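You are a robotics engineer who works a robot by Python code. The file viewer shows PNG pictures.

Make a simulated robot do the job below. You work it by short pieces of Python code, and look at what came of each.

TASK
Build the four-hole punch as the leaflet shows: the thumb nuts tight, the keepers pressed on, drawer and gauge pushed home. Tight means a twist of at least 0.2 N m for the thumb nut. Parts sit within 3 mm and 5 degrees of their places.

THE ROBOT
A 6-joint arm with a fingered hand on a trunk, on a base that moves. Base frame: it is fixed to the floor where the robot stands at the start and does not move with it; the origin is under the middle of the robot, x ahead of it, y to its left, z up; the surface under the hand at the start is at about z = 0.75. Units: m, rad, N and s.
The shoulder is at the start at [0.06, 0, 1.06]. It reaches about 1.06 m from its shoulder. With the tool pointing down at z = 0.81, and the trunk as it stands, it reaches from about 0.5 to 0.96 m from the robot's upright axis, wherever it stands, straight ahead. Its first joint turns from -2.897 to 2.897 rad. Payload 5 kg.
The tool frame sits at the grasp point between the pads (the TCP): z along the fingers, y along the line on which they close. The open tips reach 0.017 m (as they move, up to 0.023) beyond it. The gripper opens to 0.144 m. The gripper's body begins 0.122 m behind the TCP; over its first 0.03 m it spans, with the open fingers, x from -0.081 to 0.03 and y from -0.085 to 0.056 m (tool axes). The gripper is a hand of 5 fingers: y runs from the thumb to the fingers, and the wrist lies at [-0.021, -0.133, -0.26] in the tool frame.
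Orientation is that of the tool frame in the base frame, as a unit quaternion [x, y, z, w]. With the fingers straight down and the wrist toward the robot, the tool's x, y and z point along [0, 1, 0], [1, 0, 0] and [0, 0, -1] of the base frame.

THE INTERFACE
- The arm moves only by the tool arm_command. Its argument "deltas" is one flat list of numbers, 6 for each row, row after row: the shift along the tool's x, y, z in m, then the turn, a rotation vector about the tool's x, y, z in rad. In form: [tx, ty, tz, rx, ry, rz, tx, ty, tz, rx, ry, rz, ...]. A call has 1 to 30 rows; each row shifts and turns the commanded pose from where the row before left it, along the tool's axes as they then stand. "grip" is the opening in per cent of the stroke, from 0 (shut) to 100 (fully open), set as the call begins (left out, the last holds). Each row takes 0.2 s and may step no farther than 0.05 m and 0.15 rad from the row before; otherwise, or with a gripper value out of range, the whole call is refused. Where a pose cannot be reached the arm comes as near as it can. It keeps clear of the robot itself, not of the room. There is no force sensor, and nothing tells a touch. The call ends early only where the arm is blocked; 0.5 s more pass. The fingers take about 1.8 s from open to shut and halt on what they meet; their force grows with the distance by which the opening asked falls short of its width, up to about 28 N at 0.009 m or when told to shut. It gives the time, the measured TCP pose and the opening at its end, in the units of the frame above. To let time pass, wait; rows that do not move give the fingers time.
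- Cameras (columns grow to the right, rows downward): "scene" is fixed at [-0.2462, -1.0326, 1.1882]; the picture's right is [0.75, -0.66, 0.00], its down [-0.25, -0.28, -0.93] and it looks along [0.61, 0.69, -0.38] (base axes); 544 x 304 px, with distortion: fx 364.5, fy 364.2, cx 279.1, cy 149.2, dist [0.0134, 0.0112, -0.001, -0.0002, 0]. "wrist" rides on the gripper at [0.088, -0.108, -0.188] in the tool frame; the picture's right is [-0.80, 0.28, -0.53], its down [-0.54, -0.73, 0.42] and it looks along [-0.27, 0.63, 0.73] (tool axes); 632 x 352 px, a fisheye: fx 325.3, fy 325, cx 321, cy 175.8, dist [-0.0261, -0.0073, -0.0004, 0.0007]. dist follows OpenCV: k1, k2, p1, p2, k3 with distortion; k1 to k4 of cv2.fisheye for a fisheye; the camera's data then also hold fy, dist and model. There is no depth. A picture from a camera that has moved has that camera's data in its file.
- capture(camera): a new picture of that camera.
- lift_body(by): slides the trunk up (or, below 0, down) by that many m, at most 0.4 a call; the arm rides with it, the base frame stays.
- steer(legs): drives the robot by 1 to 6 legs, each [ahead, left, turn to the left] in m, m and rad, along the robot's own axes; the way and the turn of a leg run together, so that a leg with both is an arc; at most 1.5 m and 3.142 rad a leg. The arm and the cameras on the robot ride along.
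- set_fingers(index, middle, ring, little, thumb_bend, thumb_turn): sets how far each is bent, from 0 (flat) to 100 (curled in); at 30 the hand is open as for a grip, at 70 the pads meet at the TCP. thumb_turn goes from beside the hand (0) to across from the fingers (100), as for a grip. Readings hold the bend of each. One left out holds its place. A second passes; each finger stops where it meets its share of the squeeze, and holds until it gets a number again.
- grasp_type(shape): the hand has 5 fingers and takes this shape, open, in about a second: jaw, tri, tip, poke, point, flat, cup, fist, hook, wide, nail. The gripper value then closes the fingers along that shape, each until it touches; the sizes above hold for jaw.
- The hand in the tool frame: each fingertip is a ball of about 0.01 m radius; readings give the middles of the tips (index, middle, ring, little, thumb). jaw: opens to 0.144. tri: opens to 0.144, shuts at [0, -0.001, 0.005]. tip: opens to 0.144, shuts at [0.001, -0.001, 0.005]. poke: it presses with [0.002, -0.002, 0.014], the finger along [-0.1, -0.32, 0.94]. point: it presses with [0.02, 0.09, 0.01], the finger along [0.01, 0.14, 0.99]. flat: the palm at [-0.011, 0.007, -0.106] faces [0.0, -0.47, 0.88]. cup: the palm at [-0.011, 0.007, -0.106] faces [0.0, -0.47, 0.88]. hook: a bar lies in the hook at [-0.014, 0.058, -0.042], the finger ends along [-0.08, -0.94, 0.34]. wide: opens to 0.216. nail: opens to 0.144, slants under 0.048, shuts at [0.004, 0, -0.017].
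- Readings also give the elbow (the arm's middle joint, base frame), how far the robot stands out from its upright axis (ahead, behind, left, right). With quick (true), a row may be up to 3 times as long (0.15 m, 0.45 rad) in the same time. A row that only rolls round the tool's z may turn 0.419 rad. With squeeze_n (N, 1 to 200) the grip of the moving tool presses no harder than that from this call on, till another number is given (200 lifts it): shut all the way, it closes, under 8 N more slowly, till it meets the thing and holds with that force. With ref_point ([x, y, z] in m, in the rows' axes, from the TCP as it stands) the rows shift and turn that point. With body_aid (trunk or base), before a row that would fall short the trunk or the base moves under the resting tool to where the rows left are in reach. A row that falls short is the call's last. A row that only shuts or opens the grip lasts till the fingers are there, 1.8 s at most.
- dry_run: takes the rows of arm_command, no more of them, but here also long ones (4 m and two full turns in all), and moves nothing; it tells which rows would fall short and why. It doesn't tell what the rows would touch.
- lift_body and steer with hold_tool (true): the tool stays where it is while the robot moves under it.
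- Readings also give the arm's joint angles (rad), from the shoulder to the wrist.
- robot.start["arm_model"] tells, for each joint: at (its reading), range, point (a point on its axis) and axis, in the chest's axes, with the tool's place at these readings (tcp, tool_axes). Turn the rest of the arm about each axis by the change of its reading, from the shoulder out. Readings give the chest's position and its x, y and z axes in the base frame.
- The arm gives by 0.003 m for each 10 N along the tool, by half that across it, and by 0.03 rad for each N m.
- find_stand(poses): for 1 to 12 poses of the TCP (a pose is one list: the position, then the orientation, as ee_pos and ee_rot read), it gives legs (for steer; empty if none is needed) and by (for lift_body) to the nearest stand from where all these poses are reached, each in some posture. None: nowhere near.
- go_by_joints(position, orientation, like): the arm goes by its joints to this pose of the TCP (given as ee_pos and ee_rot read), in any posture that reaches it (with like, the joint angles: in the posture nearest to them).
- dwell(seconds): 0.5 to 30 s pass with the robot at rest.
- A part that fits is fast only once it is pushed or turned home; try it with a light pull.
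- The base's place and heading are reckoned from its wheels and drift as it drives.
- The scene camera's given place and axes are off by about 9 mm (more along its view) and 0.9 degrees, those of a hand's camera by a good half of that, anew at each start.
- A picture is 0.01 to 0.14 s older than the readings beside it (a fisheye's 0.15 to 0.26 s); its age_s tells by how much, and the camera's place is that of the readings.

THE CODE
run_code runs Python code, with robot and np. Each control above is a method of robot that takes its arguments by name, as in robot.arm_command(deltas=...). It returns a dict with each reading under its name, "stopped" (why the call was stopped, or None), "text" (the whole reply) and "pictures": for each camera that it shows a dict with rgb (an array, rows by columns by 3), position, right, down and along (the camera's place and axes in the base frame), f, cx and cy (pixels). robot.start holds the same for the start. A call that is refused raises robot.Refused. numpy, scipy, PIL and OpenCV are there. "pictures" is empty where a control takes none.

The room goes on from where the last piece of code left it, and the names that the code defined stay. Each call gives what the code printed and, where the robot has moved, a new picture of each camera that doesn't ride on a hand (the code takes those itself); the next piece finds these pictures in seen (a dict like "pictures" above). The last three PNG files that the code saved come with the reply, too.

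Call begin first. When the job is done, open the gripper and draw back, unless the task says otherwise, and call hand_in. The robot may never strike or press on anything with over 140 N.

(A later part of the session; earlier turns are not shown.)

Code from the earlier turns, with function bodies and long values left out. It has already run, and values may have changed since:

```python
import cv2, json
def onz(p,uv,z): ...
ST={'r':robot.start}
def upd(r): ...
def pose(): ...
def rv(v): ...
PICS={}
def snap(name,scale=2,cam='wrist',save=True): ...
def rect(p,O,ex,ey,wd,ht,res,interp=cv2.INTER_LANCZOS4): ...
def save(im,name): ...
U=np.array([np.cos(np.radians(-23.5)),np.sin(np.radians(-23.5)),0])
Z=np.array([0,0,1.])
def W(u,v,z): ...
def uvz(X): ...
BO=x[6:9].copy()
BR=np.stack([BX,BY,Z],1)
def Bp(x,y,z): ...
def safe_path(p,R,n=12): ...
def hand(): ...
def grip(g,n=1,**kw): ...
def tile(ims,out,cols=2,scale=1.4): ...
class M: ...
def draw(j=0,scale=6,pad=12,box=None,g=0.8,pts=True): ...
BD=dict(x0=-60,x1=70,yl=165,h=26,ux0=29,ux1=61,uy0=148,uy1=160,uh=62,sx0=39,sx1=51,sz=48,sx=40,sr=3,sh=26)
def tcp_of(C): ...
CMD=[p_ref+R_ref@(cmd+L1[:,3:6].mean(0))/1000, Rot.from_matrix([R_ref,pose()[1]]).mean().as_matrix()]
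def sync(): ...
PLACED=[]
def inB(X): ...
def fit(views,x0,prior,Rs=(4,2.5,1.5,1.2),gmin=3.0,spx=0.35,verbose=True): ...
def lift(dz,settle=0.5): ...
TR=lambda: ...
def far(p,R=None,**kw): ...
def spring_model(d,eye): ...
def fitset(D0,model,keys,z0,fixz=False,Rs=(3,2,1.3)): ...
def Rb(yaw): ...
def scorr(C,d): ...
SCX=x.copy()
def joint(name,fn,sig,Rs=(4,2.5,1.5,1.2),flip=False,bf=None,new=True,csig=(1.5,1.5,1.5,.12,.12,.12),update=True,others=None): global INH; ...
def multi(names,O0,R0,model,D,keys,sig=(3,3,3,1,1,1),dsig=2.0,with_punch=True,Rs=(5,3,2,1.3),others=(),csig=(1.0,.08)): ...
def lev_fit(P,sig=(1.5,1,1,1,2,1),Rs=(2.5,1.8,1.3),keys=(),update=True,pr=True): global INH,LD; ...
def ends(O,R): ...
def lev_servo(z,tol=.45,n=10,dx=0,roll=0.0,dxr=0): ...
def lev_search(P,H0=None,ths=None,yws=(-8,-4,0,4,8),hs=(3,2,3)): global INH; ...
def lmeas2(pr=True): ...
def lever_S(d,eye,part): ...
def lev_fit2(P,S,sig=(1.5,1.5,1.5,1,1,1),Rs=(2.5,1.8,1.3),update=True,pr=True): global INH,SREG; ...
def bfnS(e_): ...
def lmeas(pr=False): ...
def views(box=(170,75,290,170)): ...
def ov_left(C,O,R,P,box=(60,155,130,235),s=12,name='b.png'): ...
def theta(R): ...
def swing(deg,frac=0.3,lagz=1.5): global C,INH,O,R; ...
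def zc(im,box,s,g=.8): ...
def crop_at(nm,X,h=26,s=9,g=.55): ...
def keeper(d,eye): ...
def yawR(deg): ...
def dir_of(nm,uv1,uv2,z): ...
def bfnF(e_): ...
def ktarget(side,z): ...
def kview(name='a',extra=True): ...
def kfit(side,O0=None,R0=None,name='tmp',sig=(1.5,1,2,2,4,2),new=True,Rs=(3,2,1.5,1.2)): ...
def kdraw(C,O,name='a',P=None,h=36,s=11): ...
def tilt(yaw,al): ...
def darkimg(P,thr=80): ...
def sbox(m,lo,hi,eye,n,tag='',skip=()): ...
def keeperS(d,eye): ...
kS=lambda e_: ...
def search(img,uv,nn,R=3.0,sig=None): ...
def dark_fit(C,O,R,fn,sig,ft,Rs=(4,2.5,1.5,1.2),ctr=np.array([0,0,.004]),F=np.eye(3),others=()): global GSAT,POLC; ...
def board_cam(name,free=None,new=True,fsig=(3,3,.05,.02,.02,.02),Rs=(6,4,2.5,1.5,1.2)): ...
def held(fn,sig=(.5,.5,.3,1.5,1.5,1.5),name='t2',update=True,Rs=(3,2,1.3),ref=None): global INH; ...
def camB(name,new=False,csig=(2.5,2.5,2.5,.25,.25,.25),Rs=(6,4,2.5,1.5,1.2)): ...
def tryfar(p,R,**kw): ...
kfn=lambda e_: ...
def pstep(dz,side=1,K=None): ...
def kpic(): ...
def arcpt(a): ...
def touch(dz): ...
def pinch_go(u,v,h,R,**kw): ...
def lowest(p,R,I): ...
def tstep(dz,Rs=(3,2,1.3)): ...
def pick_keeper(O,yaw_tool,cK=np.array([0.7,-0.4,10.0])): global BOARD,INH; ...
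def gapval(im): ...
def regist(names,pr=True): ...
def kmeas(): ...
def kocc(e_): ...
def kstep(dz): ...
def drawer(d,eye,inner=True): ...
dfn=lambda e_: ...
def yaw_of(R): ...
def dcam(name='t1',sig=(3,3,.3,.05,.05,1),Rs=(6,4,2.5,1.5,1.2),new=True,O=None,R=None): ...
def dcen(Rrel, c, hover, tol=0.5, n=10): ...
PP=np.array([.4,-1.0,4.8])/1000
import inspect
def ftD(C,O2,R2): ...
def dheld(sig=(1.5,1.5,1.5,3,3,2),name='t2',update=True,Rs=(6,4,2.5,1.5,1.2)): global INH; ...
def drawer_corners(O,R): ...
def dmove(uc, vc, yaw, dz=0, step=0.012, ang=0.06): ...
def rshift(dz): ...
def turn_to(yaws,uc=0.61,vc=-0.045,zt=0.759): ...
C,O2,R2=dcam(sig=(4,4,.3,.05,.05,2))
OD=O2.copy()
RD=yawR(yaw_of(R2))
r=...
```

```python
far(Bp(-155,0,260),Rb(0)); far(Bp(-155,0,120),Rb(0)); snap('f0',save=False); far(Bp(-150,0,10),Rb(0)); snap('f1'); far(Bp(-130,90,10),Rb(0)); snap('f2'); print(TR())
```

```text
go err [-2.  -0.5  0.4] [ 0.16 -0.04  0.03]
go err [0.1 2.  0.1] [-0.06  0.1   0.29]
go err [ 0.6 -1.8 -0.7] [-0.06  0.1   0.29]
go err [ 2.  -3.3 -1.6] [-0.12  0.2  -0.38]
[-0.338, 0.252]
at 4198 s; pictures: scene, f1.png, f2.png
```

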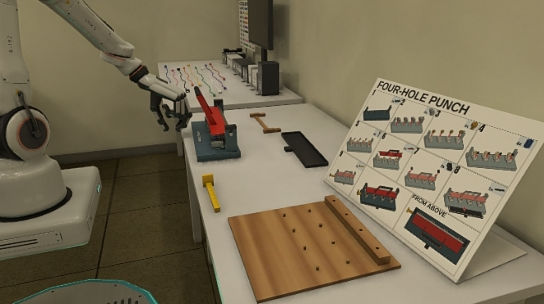

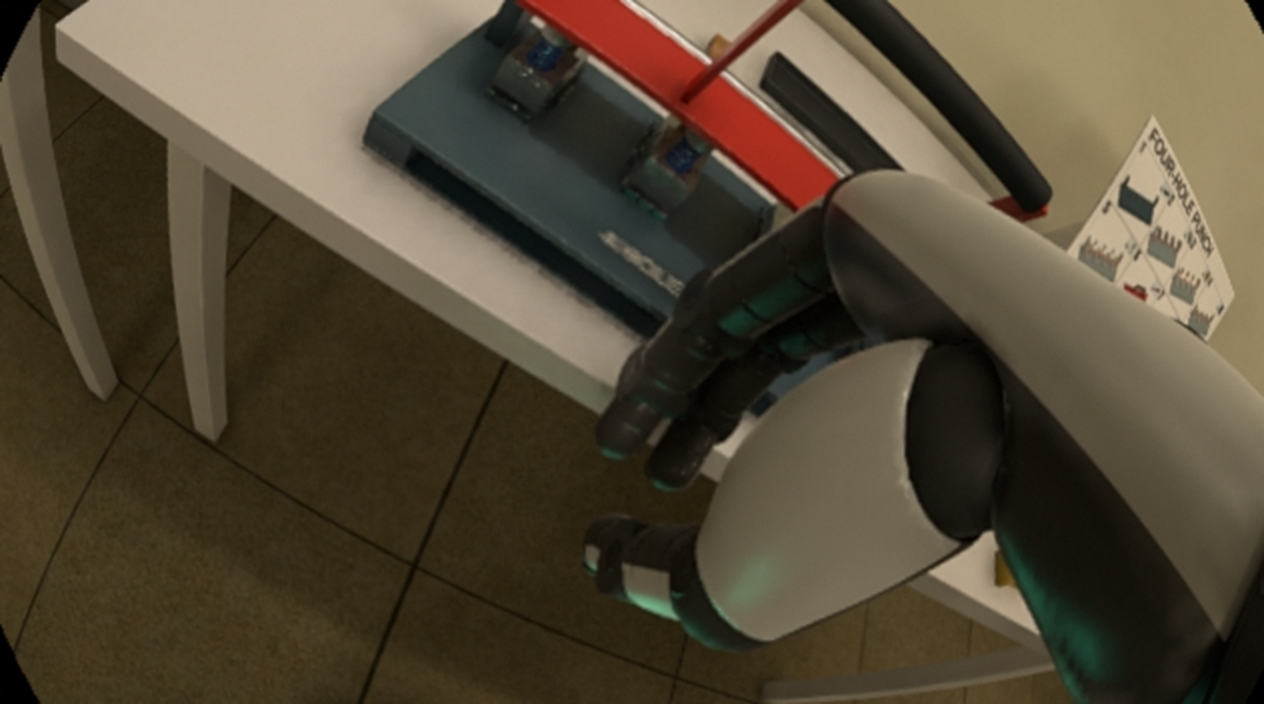

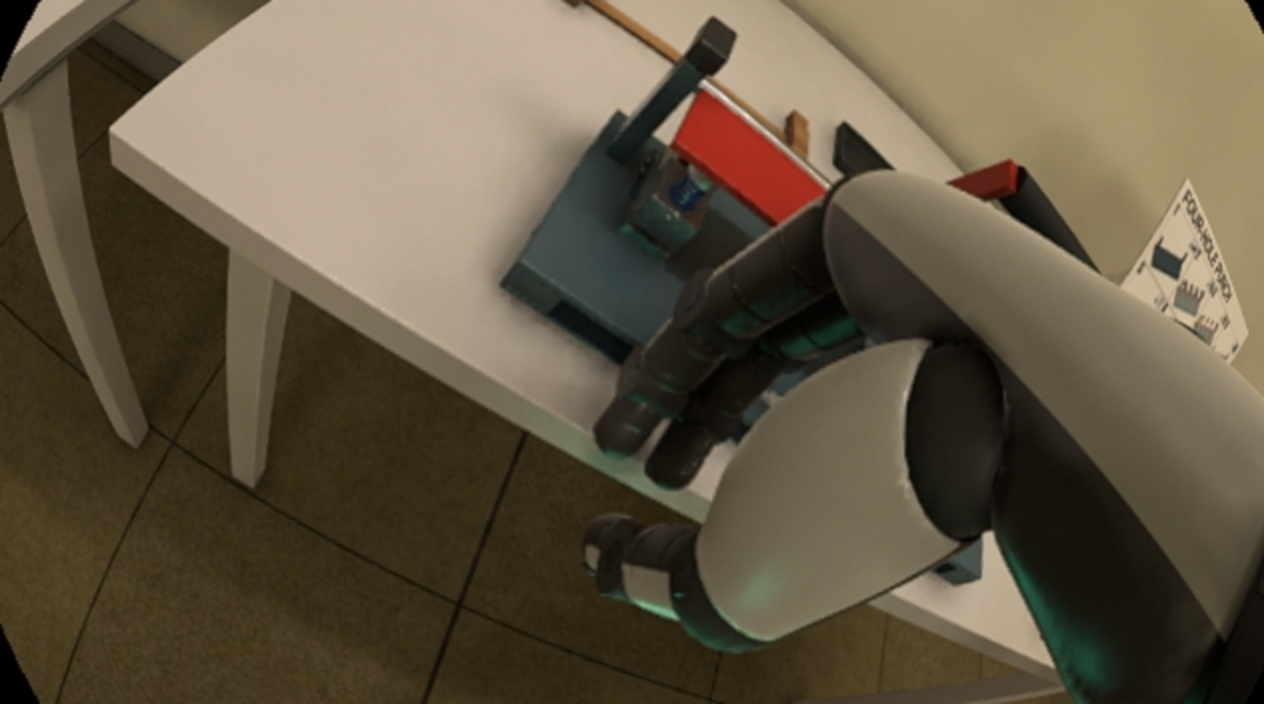

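```python
far(Bp(-150,40,-5),Rb(25)); snap('f3',save=False); far(Bp(-150,-30,10),Rb(0)); snap('f4',save=False)
x=regist(['f0','f1','f2','f3','f4'])
tile([draw(j,2,box=(100,0,500,300)) for j in (0,1,2,3)],'a1',2,1)
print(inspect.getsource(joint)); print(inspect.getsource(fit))
```

```text
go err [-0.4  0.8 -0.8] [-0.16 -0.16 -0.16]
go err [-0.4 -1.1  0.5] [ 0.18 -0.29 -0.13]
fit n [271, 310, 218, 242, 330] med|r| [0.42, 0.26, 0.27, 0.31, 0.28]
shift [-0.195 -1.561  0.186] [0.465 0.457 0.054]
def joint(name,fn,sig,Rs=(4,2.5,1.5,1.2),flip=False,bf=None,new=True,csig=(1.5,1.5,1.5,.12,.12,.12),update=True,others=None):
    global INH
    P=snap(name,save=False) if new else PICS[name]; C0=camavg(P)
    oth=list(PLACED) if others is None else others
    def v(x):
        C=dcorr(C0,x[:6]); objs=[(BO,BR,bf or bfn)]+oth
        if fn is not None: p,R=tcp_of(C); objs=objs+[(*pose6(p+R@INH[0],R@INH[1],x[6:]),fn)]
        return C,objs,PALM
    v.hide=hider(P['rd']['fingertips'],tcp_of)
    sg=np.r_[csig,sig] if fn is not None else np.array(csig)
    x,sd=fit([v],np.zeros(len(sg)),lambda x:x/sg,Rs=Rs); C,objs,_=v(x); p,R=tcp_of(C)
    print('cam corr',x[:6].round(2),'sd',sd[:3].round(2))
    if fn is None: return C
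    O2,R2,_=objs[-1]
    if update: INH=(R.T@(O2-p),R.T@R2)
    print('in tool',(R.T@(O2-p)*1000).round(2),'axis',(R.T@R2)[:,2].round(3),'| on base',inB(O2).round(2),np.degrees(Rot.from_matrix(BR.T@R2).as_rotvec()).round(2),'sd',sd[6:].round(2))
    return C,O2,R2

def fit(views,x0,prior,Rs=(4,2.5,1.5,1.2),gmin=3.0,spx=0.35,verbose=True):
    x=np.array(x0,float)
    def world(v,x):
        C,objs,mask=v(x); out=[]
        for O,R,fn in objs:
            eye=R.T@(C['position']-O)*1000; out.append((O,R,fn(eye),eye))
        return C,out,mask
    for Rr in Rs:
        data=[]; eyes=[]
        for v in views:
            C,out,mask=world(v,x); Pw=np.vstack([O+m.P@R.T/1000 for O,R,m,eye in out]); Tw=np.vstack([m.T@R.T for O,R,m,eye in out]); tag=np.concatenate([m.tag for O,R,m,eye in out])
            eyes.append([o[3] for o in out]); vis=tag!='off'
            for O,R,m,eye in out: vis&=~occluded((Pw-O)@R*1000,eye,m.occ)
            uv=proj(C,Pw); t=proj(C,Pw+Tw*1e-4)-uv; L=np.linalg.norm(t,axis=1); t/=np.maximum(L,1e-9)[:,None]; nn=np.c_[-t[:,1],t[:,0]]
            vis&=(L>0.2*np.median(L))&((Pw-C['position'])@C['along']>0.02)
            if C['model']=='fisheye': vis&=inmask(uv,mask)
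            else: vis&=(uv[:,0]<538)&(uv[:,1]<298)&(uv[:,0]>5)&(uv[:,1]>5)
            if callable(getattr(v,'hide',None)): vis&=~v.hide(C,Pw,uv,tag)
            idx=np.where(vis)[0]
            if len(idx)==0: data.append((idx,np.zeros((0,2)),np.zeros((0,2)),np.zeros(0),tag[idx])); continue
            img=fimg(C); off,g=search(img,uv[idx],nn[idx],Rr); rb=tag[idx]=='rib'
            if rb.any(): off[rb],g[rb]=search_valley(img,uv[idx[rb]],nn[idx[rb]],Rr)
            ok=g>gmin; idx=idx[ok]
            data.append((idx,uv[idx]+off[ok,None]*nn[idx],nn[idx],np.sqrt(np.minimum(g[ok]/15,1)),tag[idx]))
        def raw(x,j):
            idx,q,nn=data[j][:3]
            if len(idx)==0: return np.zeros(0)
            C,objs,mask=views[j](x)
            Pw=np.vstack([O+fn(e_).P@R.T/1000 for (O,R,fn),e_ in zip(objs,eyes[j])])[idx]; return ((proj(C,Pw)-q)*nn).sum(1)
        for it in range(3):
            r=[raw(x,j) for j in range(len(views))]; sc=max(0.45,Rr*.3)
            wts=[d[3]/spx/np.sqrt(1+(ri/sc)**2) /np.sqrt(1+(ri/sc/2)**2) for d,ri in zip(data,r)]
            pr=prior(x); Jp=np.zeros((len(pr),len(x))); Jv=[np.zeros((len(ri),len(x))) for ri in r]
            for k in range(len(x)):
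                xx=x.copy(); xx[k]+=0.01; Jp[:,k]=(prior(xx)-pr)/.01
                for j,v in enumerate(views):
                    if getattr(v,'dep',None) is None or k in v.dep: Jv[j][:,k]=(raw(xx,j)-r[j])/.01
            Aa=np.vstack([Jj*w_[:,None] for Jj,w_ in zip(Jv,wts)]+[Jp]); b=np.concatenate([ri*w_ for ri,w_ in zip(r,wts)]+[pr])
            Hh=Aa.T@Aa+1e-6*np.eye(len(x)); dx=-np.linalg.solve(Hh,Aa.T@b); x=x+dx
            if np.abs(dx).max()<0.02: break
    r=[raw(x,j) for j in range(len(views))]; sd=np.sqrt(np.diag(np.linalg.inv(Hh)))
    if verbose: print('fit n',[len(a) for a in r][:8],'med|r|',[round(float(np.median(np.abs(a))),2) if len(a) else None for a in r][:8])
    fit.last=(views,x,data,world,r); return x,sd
at 4202 s; pictures: scene, a1.png
```

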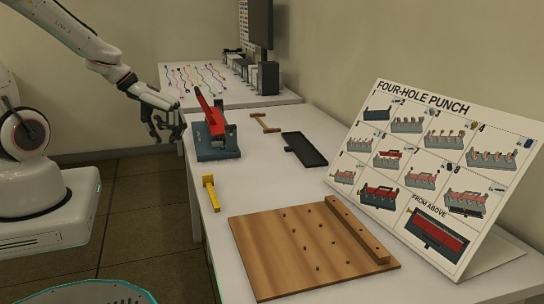

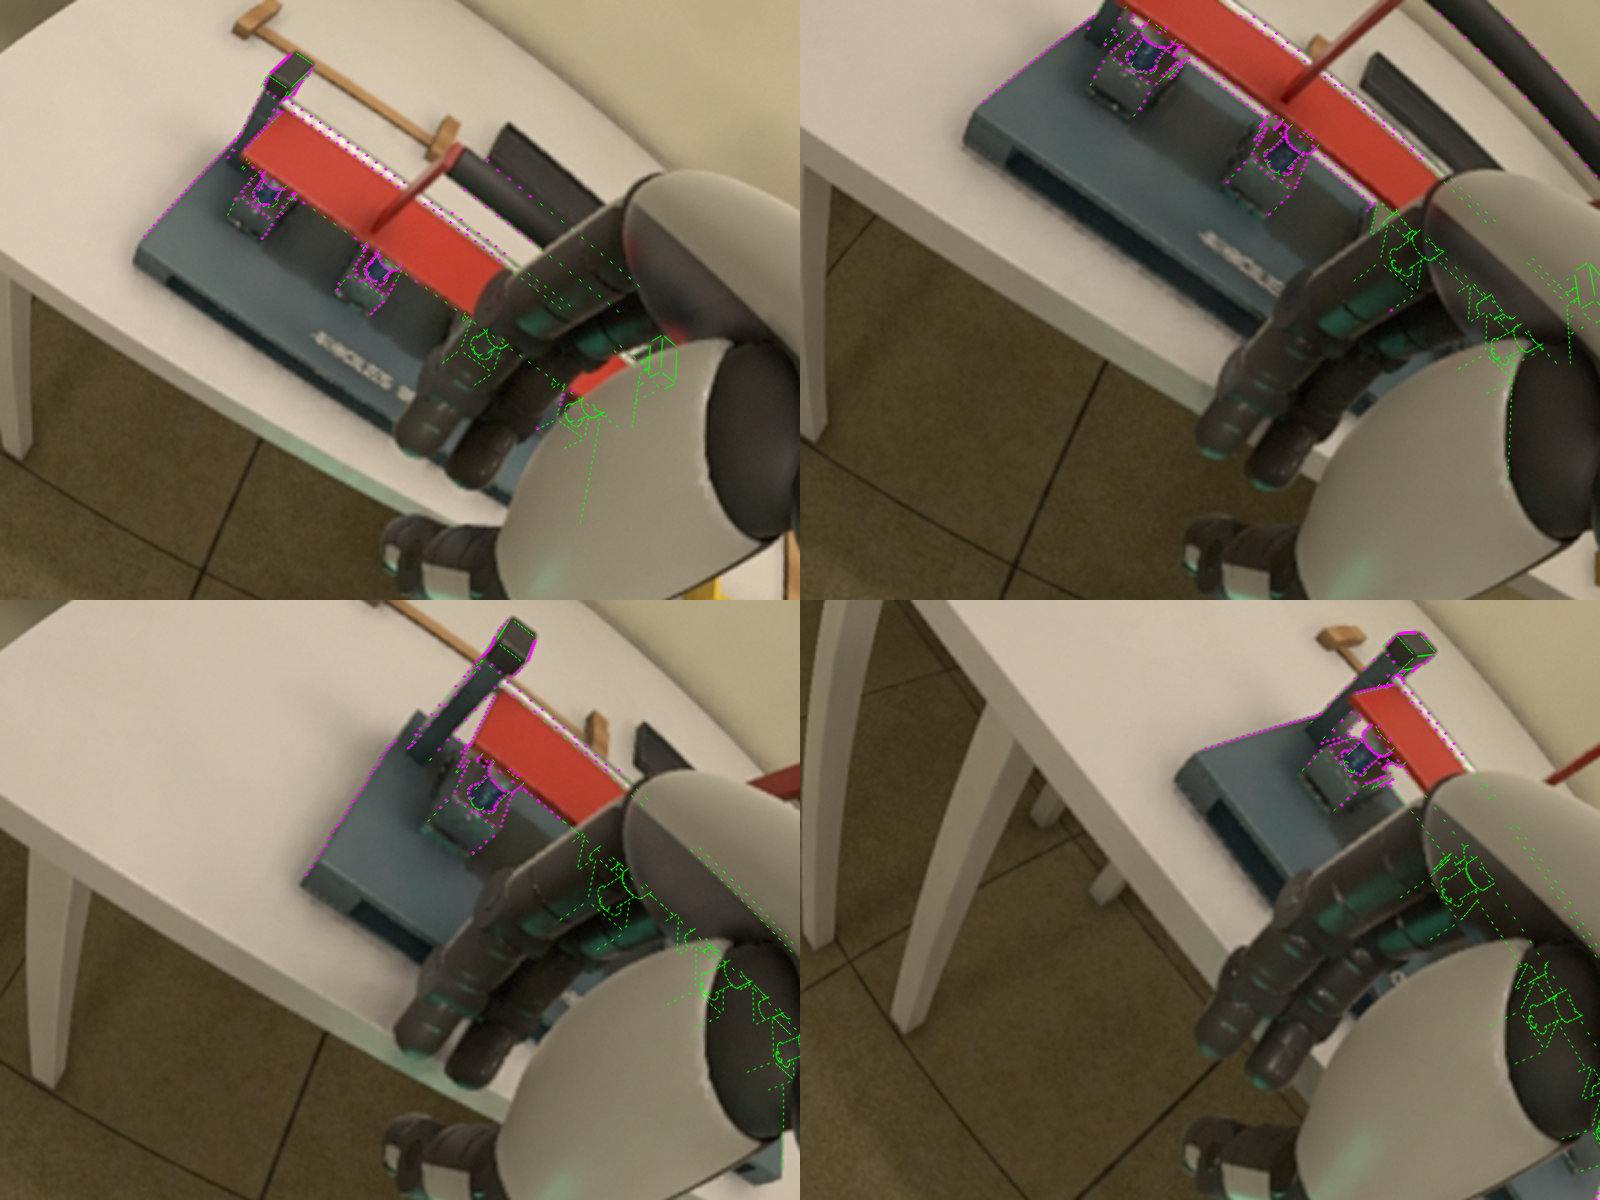

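```python
views_,x_,data_,world_,_=fit.last; CF={nm:world_(views_[j],x_)[0] for j,nm in enumerate(['f0','f1','f2','f3','f4'])}
def apply_shift(x):
    global BO,BR,PLACED,OD,RD
    Rz_=rv([0,0,np.radians(x[2])]); t=np.r_[x[:2]/1000,0]; B0=BO.copy(); T=lambda O,R:(B0+Rz_@(O-B0)+t,Rz_@R)
    PLACED=[(*T(O,R),f) for O,R,f in PLACED]; OD,RD=T(OD,RD); BO,BR=T(BO,BR)
apply_shift(x)
def face(C,y0=172,y1=100,z0=8,z1=-30,x=-60.2,res=0.1,g=.55):
    im=rect(C,Bp(x,y0,z0),-BR[:,1],-Z,(y0-y1)/1000,(z0-z1)/1000,res/1000); im=(255*(im/255.)**g).astype(np.uint8).copy()
    for y in range(int(np.ceil(y1/5))*5,int(y0)+1,5):
        c=int((y0-y)/res); cv2.line(im,(c,0),(c,12 if y%10 else 22),(255,0,0),1)
        if y%10==0: cv2.putText(im,str(y),(c-14,36),0,.45,(255,0,0),1)
    for z in range(int(np.ceil(z1/5))*5,int(z0)+1,5):
        c=int((z0-z)/res); cv2.line(im,(0,c),(14,c),(255,0,0),1); cv2.line(im,(im.shape[1]-14,c),(im.shape[1],c),(255,0,0),1); cv2.putText(im,str(z),(16,c+4),0,.45,(255,0,0),1)
    return im
tile([face(CF[n]) for n in ('f1','f2','f3','f4')],'a1',2,1)
```

```text
at 4202 s; pictures: a1.png
```

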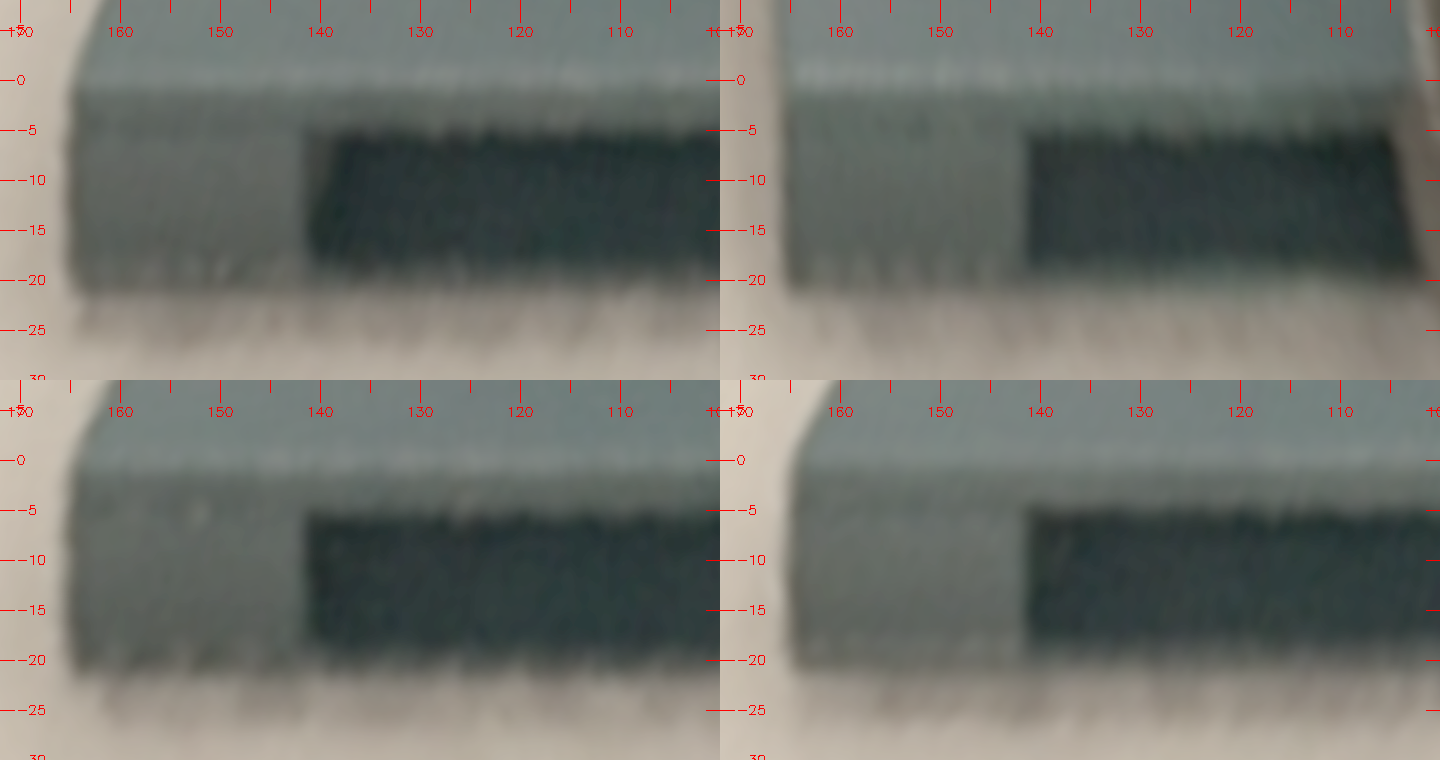

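```python
SD=dict(zt=-5.3,ys=141.2,zb=-21.3,ye=165.3,zf=-19.)
def slotm(d,eye):
    m=M(); x0=BD['x0']; on='s' if eye[0]<x0-30 else 'off'
    m.seg((x0,-d['ys'],d['zt']),(x0,d['ys'],d['zt']),50,on,.02)
    for s_ in (1,-1):
        m.seg((x0,s_*d['ys'],d['zt']-1.5),(x0,s_*d['ys'],d['zf']+1.5),5,on,.1)
        m.seg((x0,s_*d['ye'],-2),(x0,s_*d['ye'],d['zb']+2),5,on if s_*eye[1]<d['ye']-5 else 'off',.1)
        m.seg((x0,s_*(d['ys']+2),d['zb']),(x0,s_*(d['ye']-2),d['zb']),6,on,.1)
    return m.done()
_,_,SD2=multi(['f0','f1','f2','f3','f4'],BO,BR,slotm,SD,['zt','ys','zb','ye'],sig=(.01,.01,.01,.001,.001,.001),Rs=(4,2.5,1.5,1.2))
SD=SD2; sfn=lambda e_:slotm(SD,e_)
far(Bp(-155,0,120),Rb(0)); far(Bp(-155,0,260),Rb(0))
print(uvz(OD),yaw_of(RD))
```

```text
Traceback (most recent call last):
  File "code43", line 46, in fit
    C,out,mask=world(v,x); Pw=np.vstack([O+m.P@R.T/1000 for O,R,m,eye in out]); Tw=np.vstack([m.T@R.T for O,R,m,eye in out]); tag=np.concatenate([m.tag for O,R,m,eye in out])
               ~~~~~^^^^^
  File "code43", line 41, in world
    eye=R.T@(C['position']-O)*1000; out.append((O,R,fn(eye),eye))
                                                    ~~^^^^^
  File "code71", line 4, in <lambda>
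    nfn=lambda e_:nut_model(ND,e_); sfn=lambda e_:spring_model(SD,e_); pfn=lambda e_:pin_model(PD,e_)
                                                  ~~~~~~~~~~~~^^^^^^^
  File "code55", line 7, in spring_model
    m=M(); m.cyl((0,0,0),d['R'],0,d['H'],eye,20,6,'sp'); m.circ((0,0,d['H']),d['r'],12,'sin'); return m.done()
                         ~^^^^^
KeyError: 'R'
at 4202 s; pictures: none, as the robot has not moved
```

```python
SLD=SD
import linecache
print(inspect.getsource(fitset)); print([k for k in ('S1','S2','S3','S4') if k in PICS]); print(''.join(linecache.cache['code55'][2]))
print([inB(O).round(1) for O,R,f in PLACED[8:12]])
```

```text
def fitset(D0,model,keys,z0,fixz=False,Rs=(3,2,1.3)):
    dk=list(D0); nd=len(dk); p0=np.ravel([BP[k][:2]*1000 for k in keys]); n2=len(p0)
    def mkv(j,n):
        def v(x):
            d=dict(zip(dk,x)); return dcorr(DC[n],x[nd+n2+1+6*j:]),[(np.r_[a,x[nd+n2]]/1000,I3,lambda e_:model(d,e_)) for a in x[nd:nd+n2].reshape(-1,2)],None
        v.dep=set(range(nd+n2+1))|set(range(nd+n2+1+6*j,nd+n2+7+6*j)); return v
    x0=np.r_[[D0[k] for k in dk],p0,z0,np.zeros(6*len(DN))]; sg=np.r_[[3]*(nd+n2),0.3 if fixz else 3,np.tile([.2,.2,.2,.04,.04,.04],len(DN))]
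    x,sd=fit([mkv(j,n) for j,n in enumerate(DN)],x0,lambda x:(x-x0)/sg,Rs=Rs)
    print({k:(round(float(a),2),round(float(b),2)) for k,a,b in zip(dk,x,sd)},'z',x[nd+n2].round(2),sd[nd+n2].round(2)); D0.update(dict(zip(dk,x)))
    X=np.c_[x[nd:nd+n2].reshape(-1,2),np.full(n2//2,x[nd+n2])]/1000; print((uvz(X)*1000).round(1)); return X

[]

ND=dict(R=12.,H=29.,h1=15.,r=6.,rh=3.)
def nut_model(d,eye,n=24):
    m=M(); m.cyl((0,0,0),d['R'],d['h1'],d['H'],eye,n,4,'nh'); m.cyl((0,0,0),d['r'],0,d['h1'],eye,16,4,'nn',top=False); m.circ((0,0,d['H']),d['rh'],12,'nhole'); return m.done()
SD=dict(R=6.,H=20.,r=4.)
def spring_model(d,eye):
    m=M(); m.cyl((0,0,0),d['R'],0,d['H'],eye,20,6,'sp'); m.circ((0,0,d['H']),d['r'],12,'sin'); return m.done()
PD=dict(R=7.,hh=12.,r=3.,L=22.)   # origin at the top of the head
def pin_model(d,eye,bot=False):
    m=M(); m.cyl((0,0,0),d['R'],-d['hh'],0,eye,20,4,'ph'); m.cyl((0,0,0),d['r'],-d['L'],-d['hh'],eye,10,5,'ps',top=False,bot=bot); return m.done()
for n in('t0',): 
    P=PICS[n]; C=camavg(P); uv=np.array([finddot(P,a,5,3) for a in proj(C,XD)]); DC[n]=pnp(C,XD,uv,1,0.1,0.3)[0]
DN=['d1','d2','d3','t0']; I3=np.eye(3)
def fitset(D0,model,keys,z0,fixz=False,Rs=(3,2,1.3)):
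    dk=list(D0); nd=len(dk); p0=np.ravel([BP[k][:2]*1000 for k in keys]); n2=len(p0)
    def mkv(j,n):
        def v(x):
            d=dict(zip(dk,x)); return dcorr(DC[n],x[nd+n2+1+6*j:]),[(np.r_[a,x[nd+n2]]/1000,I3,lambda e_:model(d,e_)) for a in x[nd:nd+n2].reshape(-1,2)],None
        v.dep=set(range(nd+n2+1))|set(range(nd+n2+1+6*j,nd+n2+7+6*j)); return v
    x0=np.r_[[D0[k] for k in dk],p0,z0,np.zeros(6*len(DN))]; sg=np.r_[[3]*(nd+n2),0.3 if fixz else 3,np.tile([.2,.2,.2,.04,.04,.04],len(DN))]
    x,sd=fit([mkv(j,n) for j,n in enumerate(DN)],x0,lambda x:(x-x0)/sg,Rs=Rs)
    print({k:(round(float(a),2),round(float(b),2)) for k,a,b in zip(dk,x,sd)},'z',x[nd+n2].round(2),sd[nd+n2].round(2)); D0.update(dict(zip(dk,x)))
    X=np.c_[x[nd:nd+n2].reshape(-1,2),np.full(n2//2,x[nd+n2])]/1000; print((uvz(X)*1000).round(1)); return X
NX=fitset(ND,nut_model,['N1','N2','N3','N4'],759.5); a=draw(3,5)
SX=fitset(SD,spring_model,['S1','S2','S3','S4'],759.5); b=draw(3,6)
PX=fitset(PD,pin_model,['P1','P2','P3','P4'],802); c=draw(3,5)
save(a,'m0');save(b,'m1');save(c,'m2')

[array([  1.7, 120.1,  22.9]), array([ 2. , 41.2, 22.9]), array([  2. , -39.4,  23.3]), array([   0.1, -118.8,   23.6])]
at 4202 s; pictures: none, as the robot has not moved
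```

```python
SD=dict(R=6.,H=20.,r=4.)
try: _=fitset(SD,spring_model,['S1','S2','S3','S4'],759.5)
except Exception as e: print('fail',e)
print(SD)
_,_,SLD=multi(['f0','f1','f2','f3','f4'],BO,BR,slotm,SLD,['zt','ys','zb','ye'],sig=(.01,.01,.01,.001,.001,.001),Rs=(4,2.5,1.5,1.2))
slotfn=lambda e_:slotm(SLD,e_)
tile([draw(j,3,box=(160,0,360,200)) for j in (1,4)],'a1',2,1.3)
```

```text
fit n [211, 217, 217, 214] med|r| [0.45, 0.29, 0.33, 0.32]
{'R': (5.79, 0.03), 'H': (18.36, 0.12), 'r': (4.66, 0.04)} z 761.63 0.44
[[ 483.3 -503.6  761.6]
 [ 472.4 -550.8  761.6]
 [ 467.6 -585.2  761.6]
 [ 407.5 -495.5  761.6]]
{'R': np.float64(5.788243732519599), 'H': np.float64(18.35871754754298), 'r': np.float64(4.664968905184262)}
fit n [294, 337, 228, 277, 365] med|r| [0.34, 0.21, 0.22, 0.25, 0.22]
{'zt': (-4.75, 0.09), 'ys': (141.56, 0.09), 'zb': (-21.46, 0.11), 'ye': (165.51, 0.1)}
at [344.761 115.402 776.636] rot [-0.     0.    -3.259] sd [0.01  0.01  0.01  0.001 0.001 0.001]
at 4202 s; pictures: a1.png
```

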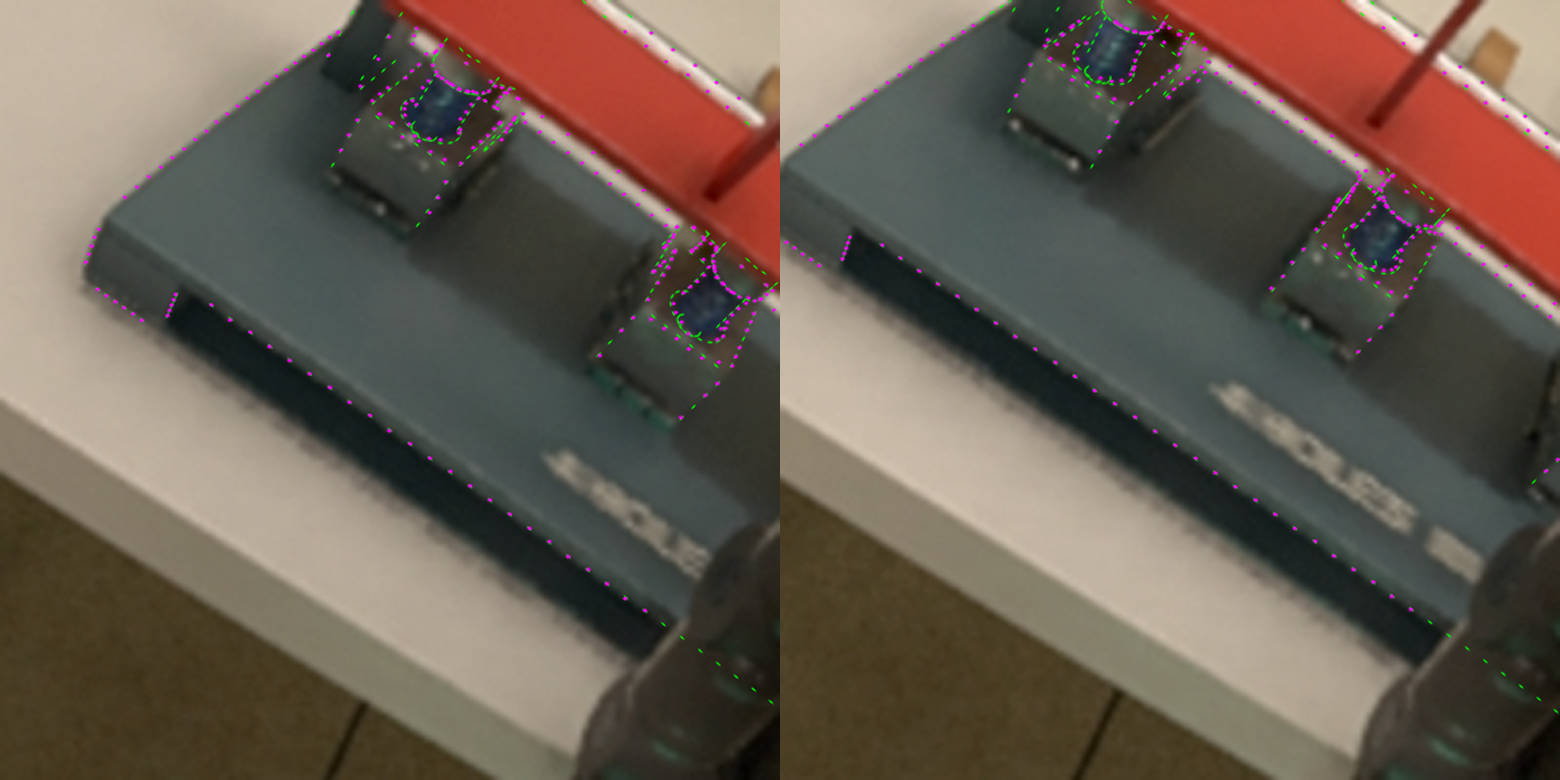

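```python
far(Bp(-155,0,120),Rb(0)); far(Bp(-155,0,270),Rb(0))
grip(25,n=3,squeeze_n=10); hand()
PPtip=PP.copy(); PP=np.array([0,-0.3,5.2])/1000
def RrelA(b): return np.array([[0,1,0],[1,0,0],[0,0,-1.]])@rv([np.radians(-b),0,0])
cA=[-10.7,0,10.2]; Rg=RD@RrelA(4); print(Rg.T@U, uvz(OD))
far(W(0.56,-0.04,1.04),Rg); far(OD+RD@np.array(cA)/1000+Z*0.06-Rg@PP,Rg); print(TR(),np.array(ST['r']['joint angles']).round(2))
C,O2,R2=dcam(sig=(5,5,.3,.05,.05,1)); print(ftD(C,O2,R2)[[0,1,4]].ravel(),dcam.x.round(2)); save(draw(0,3),'a1')
```

```text
go err [1.8 0.6 1.4] [ 0.    0.   -0.13]
go err [ 1.2 -1.5  2.4] [0.   0.   0.54]
tri 0.037 [60.0, 60.0, 95.0, 96.0, 59.0, 100.0] [[11.8, 27.8, 6.0], [-12.2, 27.6, 6.6], [-36.9, -9.5, -78.3], [-51.7, -11.7, -87.8], [-0.7, -28.6, 4.3]]
[0.072 0.995 0.07 ] [ 0.574 -0.042  0.754]
go err [-0.   0.1 -3.4] [ 0.22  0.27 -0.18]
go err [ 0.1 -0.3  4.1] [-0.17  0.04 -0.04]
[-0.338, 0.252] [-0.18  0.37  0.    1.69 -0.55  0.48  0.46]
[ 18.6  12.2  74.4  18.5 -11.8  73.8 -37.8  -0.5  72.1] [-1.21 -0.46  0.31  0.01  0.   -0.22]
at 4212 s; pictures: scene, a1.png
```

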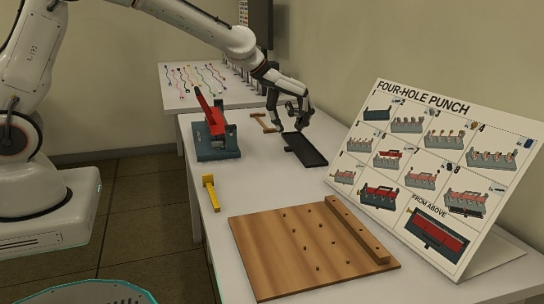

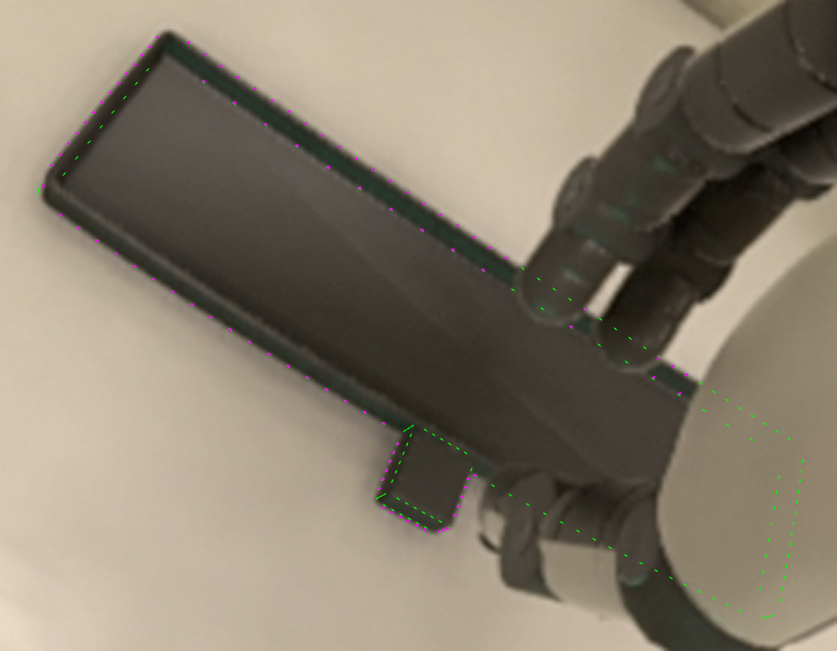

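```python
r=upd(robot.lift_body(by=-0.06,hold_tool=True)); print(r['stopped'],TR()); upd(robot.dwell(seconds=.5)); sync()
OD=O2.copy(); OD[2]=0.7543; RD=yawR(yaw_of(R2))
d=dcen(RrelA(4),cA,0.03,tol=.6,n=6); print(TR(),np.array(ST['r']['joint angles']).round(2))
C,O2,R2=dcam(); print(ftD(C,O2,R2)[[0,1,4]].ravel(),dcam.x.round(2))
lift(-0.018); C,O2,R2=dcam(); print(ftD(C,O2,R2)[[0,1,4]].ravel(),dcam.x.round(2)); save(draw(0,3),'a1')
```

```text
None [-0.278, 0.312]
d [ -1.97   0.38 -32.59] [ 0.23 -0.03 -0.27]
d [ 1.21 -0.62  0.26] [-0.18  0.21 -0.14]
d [-1.36  0.67  0.49] [-0.15  0.14 -0.21]
d [ 0.98 -0.22 -0.89] [-0.12  0.11 -0.03]
d [-0.25  0.4   0.32] [-0.16  0.13 -0.13]
[-0.278, 0.312] [-0.18  0.34  0.    1.67 -0.5   0.52  0.39]
[ 17.8  11.6  41.1  17.7 -12.4  40.4 -38.6  -1.   38.7] [ 0.63 -0.21 -0.29 -0.01  0.02  0.06]
[ 17.3  11.3  23.6  17.2 -12.7  22.9 -39.1  -1.3  21.2] [ 0.8  -0.17  0.08  0.    0.01 -0.  ]
at 4222 s; pictures: scene, a1.png
```

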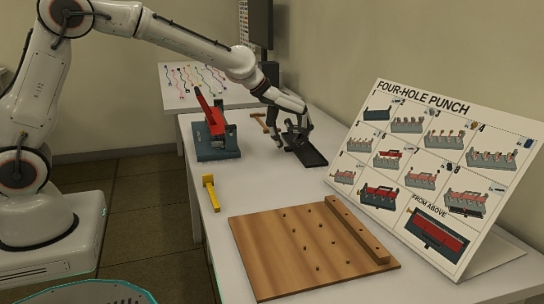

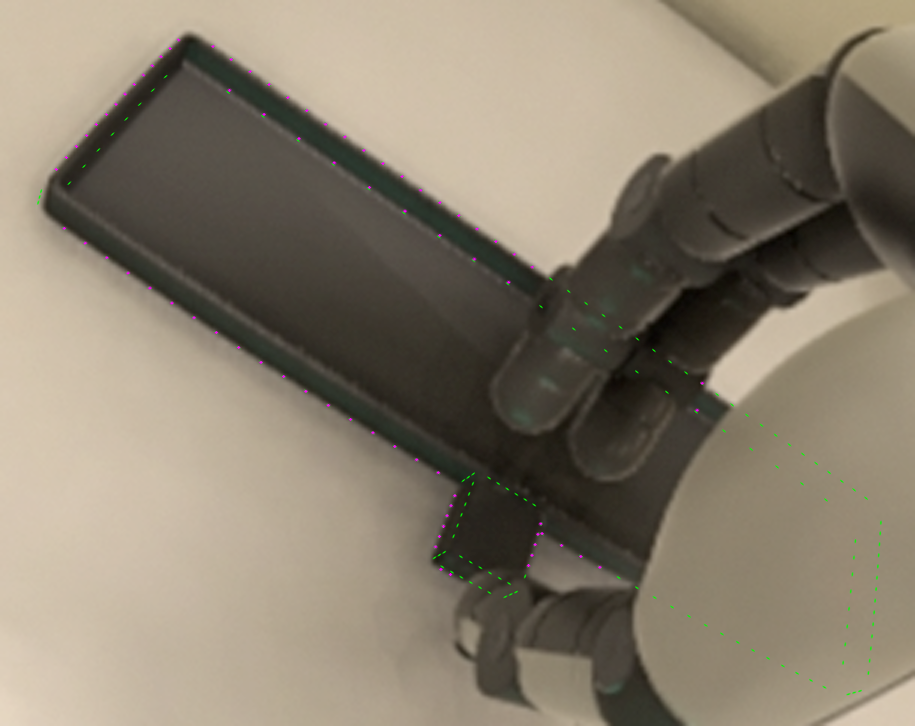

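```python
def rep():
    C,O2,R2=dcam(); print(ftD(C,O2,R2)[[0,1,4]].ravel(),dcam.x.round(2),'lag',((pose()[0]-CMD[0])*1000).round(1),ST['r']['gripper_width']); return C,O2,R2
lift(-0.008); grip(21,n=3); rep()
for k in range(4): lift(-0.0015); rep()
```

```text
[ 12.8  10.8  14.   13.6 -12.5  14.1 -38.2  -0.3  12.9] [ 1.93  0.51 -0.48 -0.02  0.02 -0.26] lag [-1.3  0.2 -0.7] 0.0299
[ 12.2  10.8  13.3  13.  -12.5  13.3 -38.8  -0.3  12.2] [ 2.86 -0.68 -0.16 -0.    0.03 -0.17] lag [-1.4 -1.3  0.4] 0.0299
[ 12.7  10.9  11.3  13.4 -12.4  11.4 -38.3  -0.2  10.2] [ 2.66  0.33  0.38  0.02  0.01 -0.2 ] lag [-0.3  0.1 -0.2] 0.0299
[ 12.9  10.8  10.5  12.9 -12.2  10.5 -38.1  -0.4   9.3] [ 2.36 -0.31 -0.03  0.    0.02 -0.22] lag [-1.7 -0.1 -0. ] 0.0294
[ 12.6  10.6  10.5  12.7 -12.4  10.4 -38.4  -0.5   9.4] [ 2.55 -0.25 -0.02  0.    0.01 -0.24] lag [-1.8 -0.2  1.5] 0.0288
at 4229 s; pictures: scene
```

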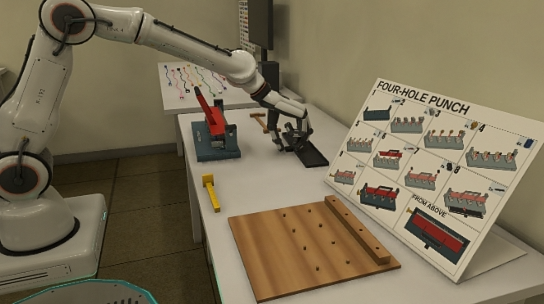

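```python
lift(0.0011); r=grip(0,n=1,squeeze_n=12); r=grip(0,n=5); C,O2,R2=rep()
p,R=tcp_of(C); INH=(R.T@(O2-p),R.T@R2); I0=INH
for k in range(3):
    lift(0.003); C,O2,R2=dheld(); print(ftD(C,O2,R2)[[0,1,4]].ravel())
for k in range(4):
    upd(robot.dwell(seconds=4)); C,O2,R2=dheld(); print(ftD(C,O2,R2)[[0,1,4]].ravel())
save(draw(0,3),'a1')
```

```text
[  8.4  12.6  10.9  10.  -13.6  12.9 -32.7  -1.1   9.8] [0.02 1.03 0.26 0.01 0.01 0.07] lag [-0.5  0.2  1.4] 0.0198
at [573.5 -42.1 754.8] yaw -3.9 pitch(back down+) 0.9 roll(+y up) 0.1 in tool [ 0.8  9.  16.8] [0.2 0.7 0.4] sd [0.3 0.1 0.4 0.2 0.1 0.2] n 74 0.06 w 0.0197
[  9.8  12.4  11.4   9.7 -13.6  13.5 -32.8  -0.8   9.9]
at [571.9 -41.7 756.7] yaw -4.6 pitch(back down+) 0.9 roll(+y up) -0.8 in tool [ 1.2  7.3 19.3] [-0.8  0.8 -0.2] sd [0.4 0.2 0.5 0.3 0.2 0.2] n 53 0.36 w 0.0179
[  5.   10.1  15.6   8.6 -14.4  16.3 -21.8  -1.7  15. ]
at [574.  -42.2 756.9] yaw -1.5 pitch(back down+) 1.2 roll(+y up) -0.3 in tool [ 1.1  9.  21.7] [-0.3  0.9  2.8] sd [0.3 0.1 0.5 0.2 0.1 0.2] n 69 0.07 w 0.0175
[  3.7  10.2  17.8   5.4 -14.1  17.4 -23.7  -0.2  17.2]
at [574.5 -42.3 756.3] yaw -1.3 pitch(back down+) 1.2 roll(+y up) -0.1 in tool [ 1.   9.3 22.3] [-0.1  0.9  3. ] sd [0.3 0.1 0.4 0.2 0.1 0.2] n 68 0.06 w 0.0175
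[  3.3  10.4  18.3   4.9 -14.   18.  -24.2   0.1  17.8]
at [574.5 -42.3 756.3] yaw -1.3 pitch(back down+) 1.2 roll(+y up) -0.1 in tool [ 1.   9.3 22.3] [-0.1  0.9  3. ] sd [0.3 0.1 0.4 0.2 0.1 0.2] n 68 0.07 w 0.0175
[  3.3  10.4  18.3   4.9 -14.   18.  -24.2   0.1  17.9]
at [574.6 -42.3 756.2] yaw -1.3 pitch(back down+) 1.2 roll(+y up) -0.0 in tool [ 0.9  9.4 22.5] [-0.   0.9  3.1] sd [0.3 0.1 0.4 0.2 0.1 0.2] n 68 0.06 w 0.0175
[  3.2  10.4  18.5   4.8 -13.9  18.2 -24.2   0.1  18. ]
at [574.5 -42.3 756.3] yaw -1.3 pitch(back down+) 1.2 roll(+y up) -0.0 in tool [ 0.9  9.4 22.4] [-0.   0.9  3.1] sd [0.3 0.1 0.4 0.2 0.1 0.2] n 68 0.07 w 0.0175
[  3.2  10.4  18.4   4.9 -13.9  18.1 -24.2   0.1  17.9]
at 4252 s; pictures: scene, a1.png
```

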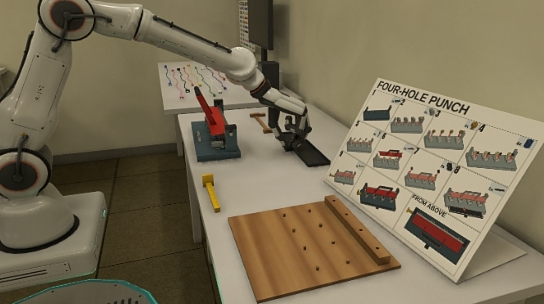

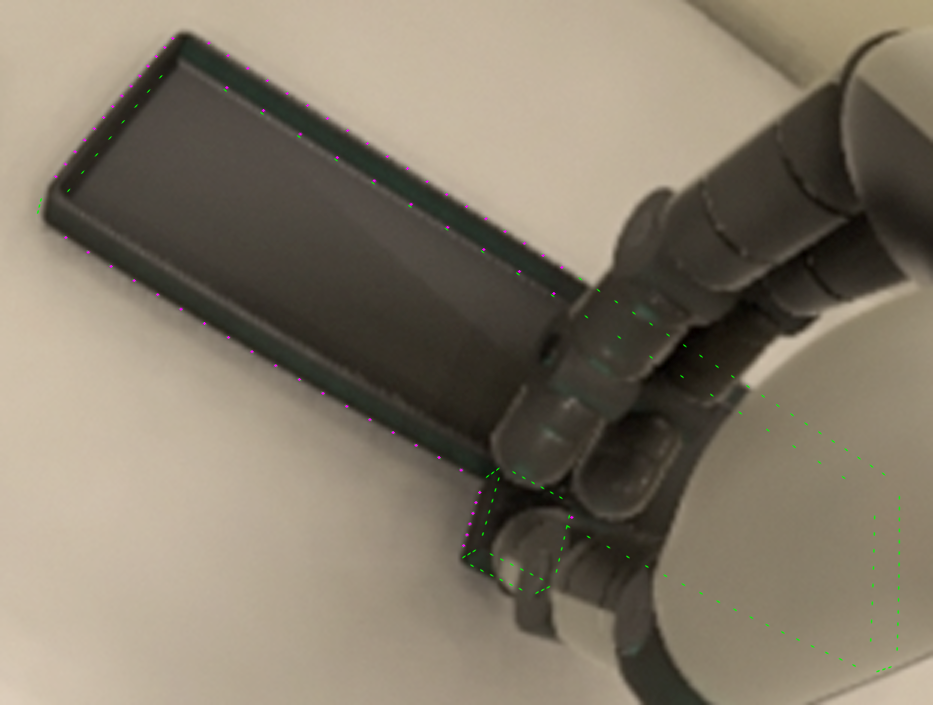

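```python
lift(0.02); grip(25,n=3,squeeze_n=10); lift(0.04)
C,O2,R2=dcam(sig=(5,5,.3,.05,.05,3),Rs=(10,6,4,2.5,1.5,1.2)); print(dcam.x, uvz(O2)*1000, yaw_of(R2))
OD=O2.copy(); OD[2]=0.7543; RD=yawR(yaw_of(R2)); PP=PPtip.copy()
lift(0.06); r=upd(robot.grasp_type(shape='tip')); grip(40,n=3); print(TR(),uvz(CMD[0]))
S=scorr(seen['scene'],SCX); print([uvz(x).round(3) for x in onz(S,np.array([[216.5,210.5],[207.5,181]]),0.7595)])
for yw,al in ((0,0),(-45,0),(-90,0),(-90,15),(45,0)):
    for z in (0.9,0.8):
        s=safe_path(W(0.30,-0.27,z),tilt(yw,al),10); print(yw,al,z,s[:3],s[3].round(2))
```

```text
[ 2.315  0.961 -0.097 -0.002  0.018  3.001] [575.523 -41.92  754.203] -1.3676907002113206
[-0.376, 0.214] [ 0.564 -0.042  0.898]
[array([ 0.281, -0.334,  0.76 ]), array([ 0.284, -0.183,  0.76 ])]
0 0 0.9 (np.float64(0.0), np.float64(0.44), np.float64(0.17)) [ 0.46 -0.27  0.    2.33  0.37  0.64 -1.01]
0 0 0.8 (np.float64(0.0), np.float64(0.27), np.float64(0.28)) [ 0.46 -0.09  0.    2.44  0.88  0.38 -1.42]
-45 0 0.9 (np.float64(0.0), np.float64(0.53), np.float64(0.11)) [ 0.13 -0.29  0.    2.34 -0.84  0.75  0.89]
-45 0 0.8 (np.float64(0.0), np.float64(0.49), np.float64(0.14)) [ 0.13 -0.11  0.    2.46 -1.15  0.51  1.39]
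-90 0 0.9 (np.float64(0.0), np.float64(0.58), np.float64(0.27)) [-0.03 -0.04  0.    2.11 -1.11  1.41  1.5 ]
-90 0 0.8 (np.float64(0.0), np.float64(0.56), np.float64(0.3)) [-0.03  0.11  0.    2.22 -1.12  1.18  1.78]
-90 15 0.9 (np.float64(0.0), np.float64(0.53), np.float64(0.3)) [-0.03 -0.21  0.    2.32 -1.13  1.15  1.83]
-90 15 0.8 (np.float64(0.0), np.float64(0.51), np.float64(0.33)) [-0.03 -0.02  0.    2.42 -1.26  0.93  2.2 ]
45 0 0.9 (np.float64(0.0), np.float64(0.45), np.float64(0.36)) [ 0.59 -0.01  0.    2.07  0.39  1.26 -2.09]
45 0 0.8 (np.float64(0.0), np.float64(0.4), np.float64(0.41)) [ 0.59  0.15  0.    2.18  0.59  1.04 -2.24]
at 4262 s; pictures: scene
```

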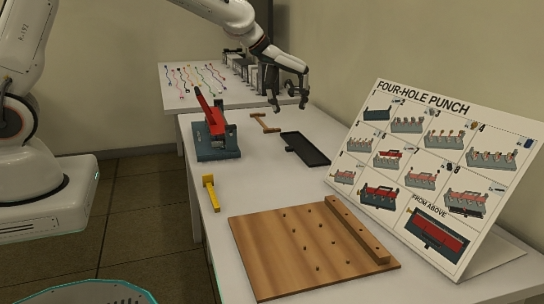

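```python
far(W(0.50,-0.15,1.0),tilt(-20,0),quiet=True)
ims=[]
for i,(u_,v_,z_,yw,al) in enumerate([(0.30,-0.31,0.84,-20,0),(0.24,-0.27,0.82,-90,0),(0.24,-0.20,0.83,-90,-15),(0.31,-0.31,0.84,45,0),(0.35,-0.28,0.84,80,0)]):
    if i in(3,): tryfar(W(0.33,-0.28,0.93),tilt(-20,0))
    if tryfar(W(u_,v_,z_),tilt(yw,al)):
        P=snap('g%d'%i,save=False); ims.append(P['rgb'])
tile(ims,'a1',2,1.5); print(TR())
```

```text
go err [-0.9 -3.7  0. ] [-0.02 -0.11  0.18]
[-0.376, 0.214]
at 4281 s; pictures: scene, a1.png
```

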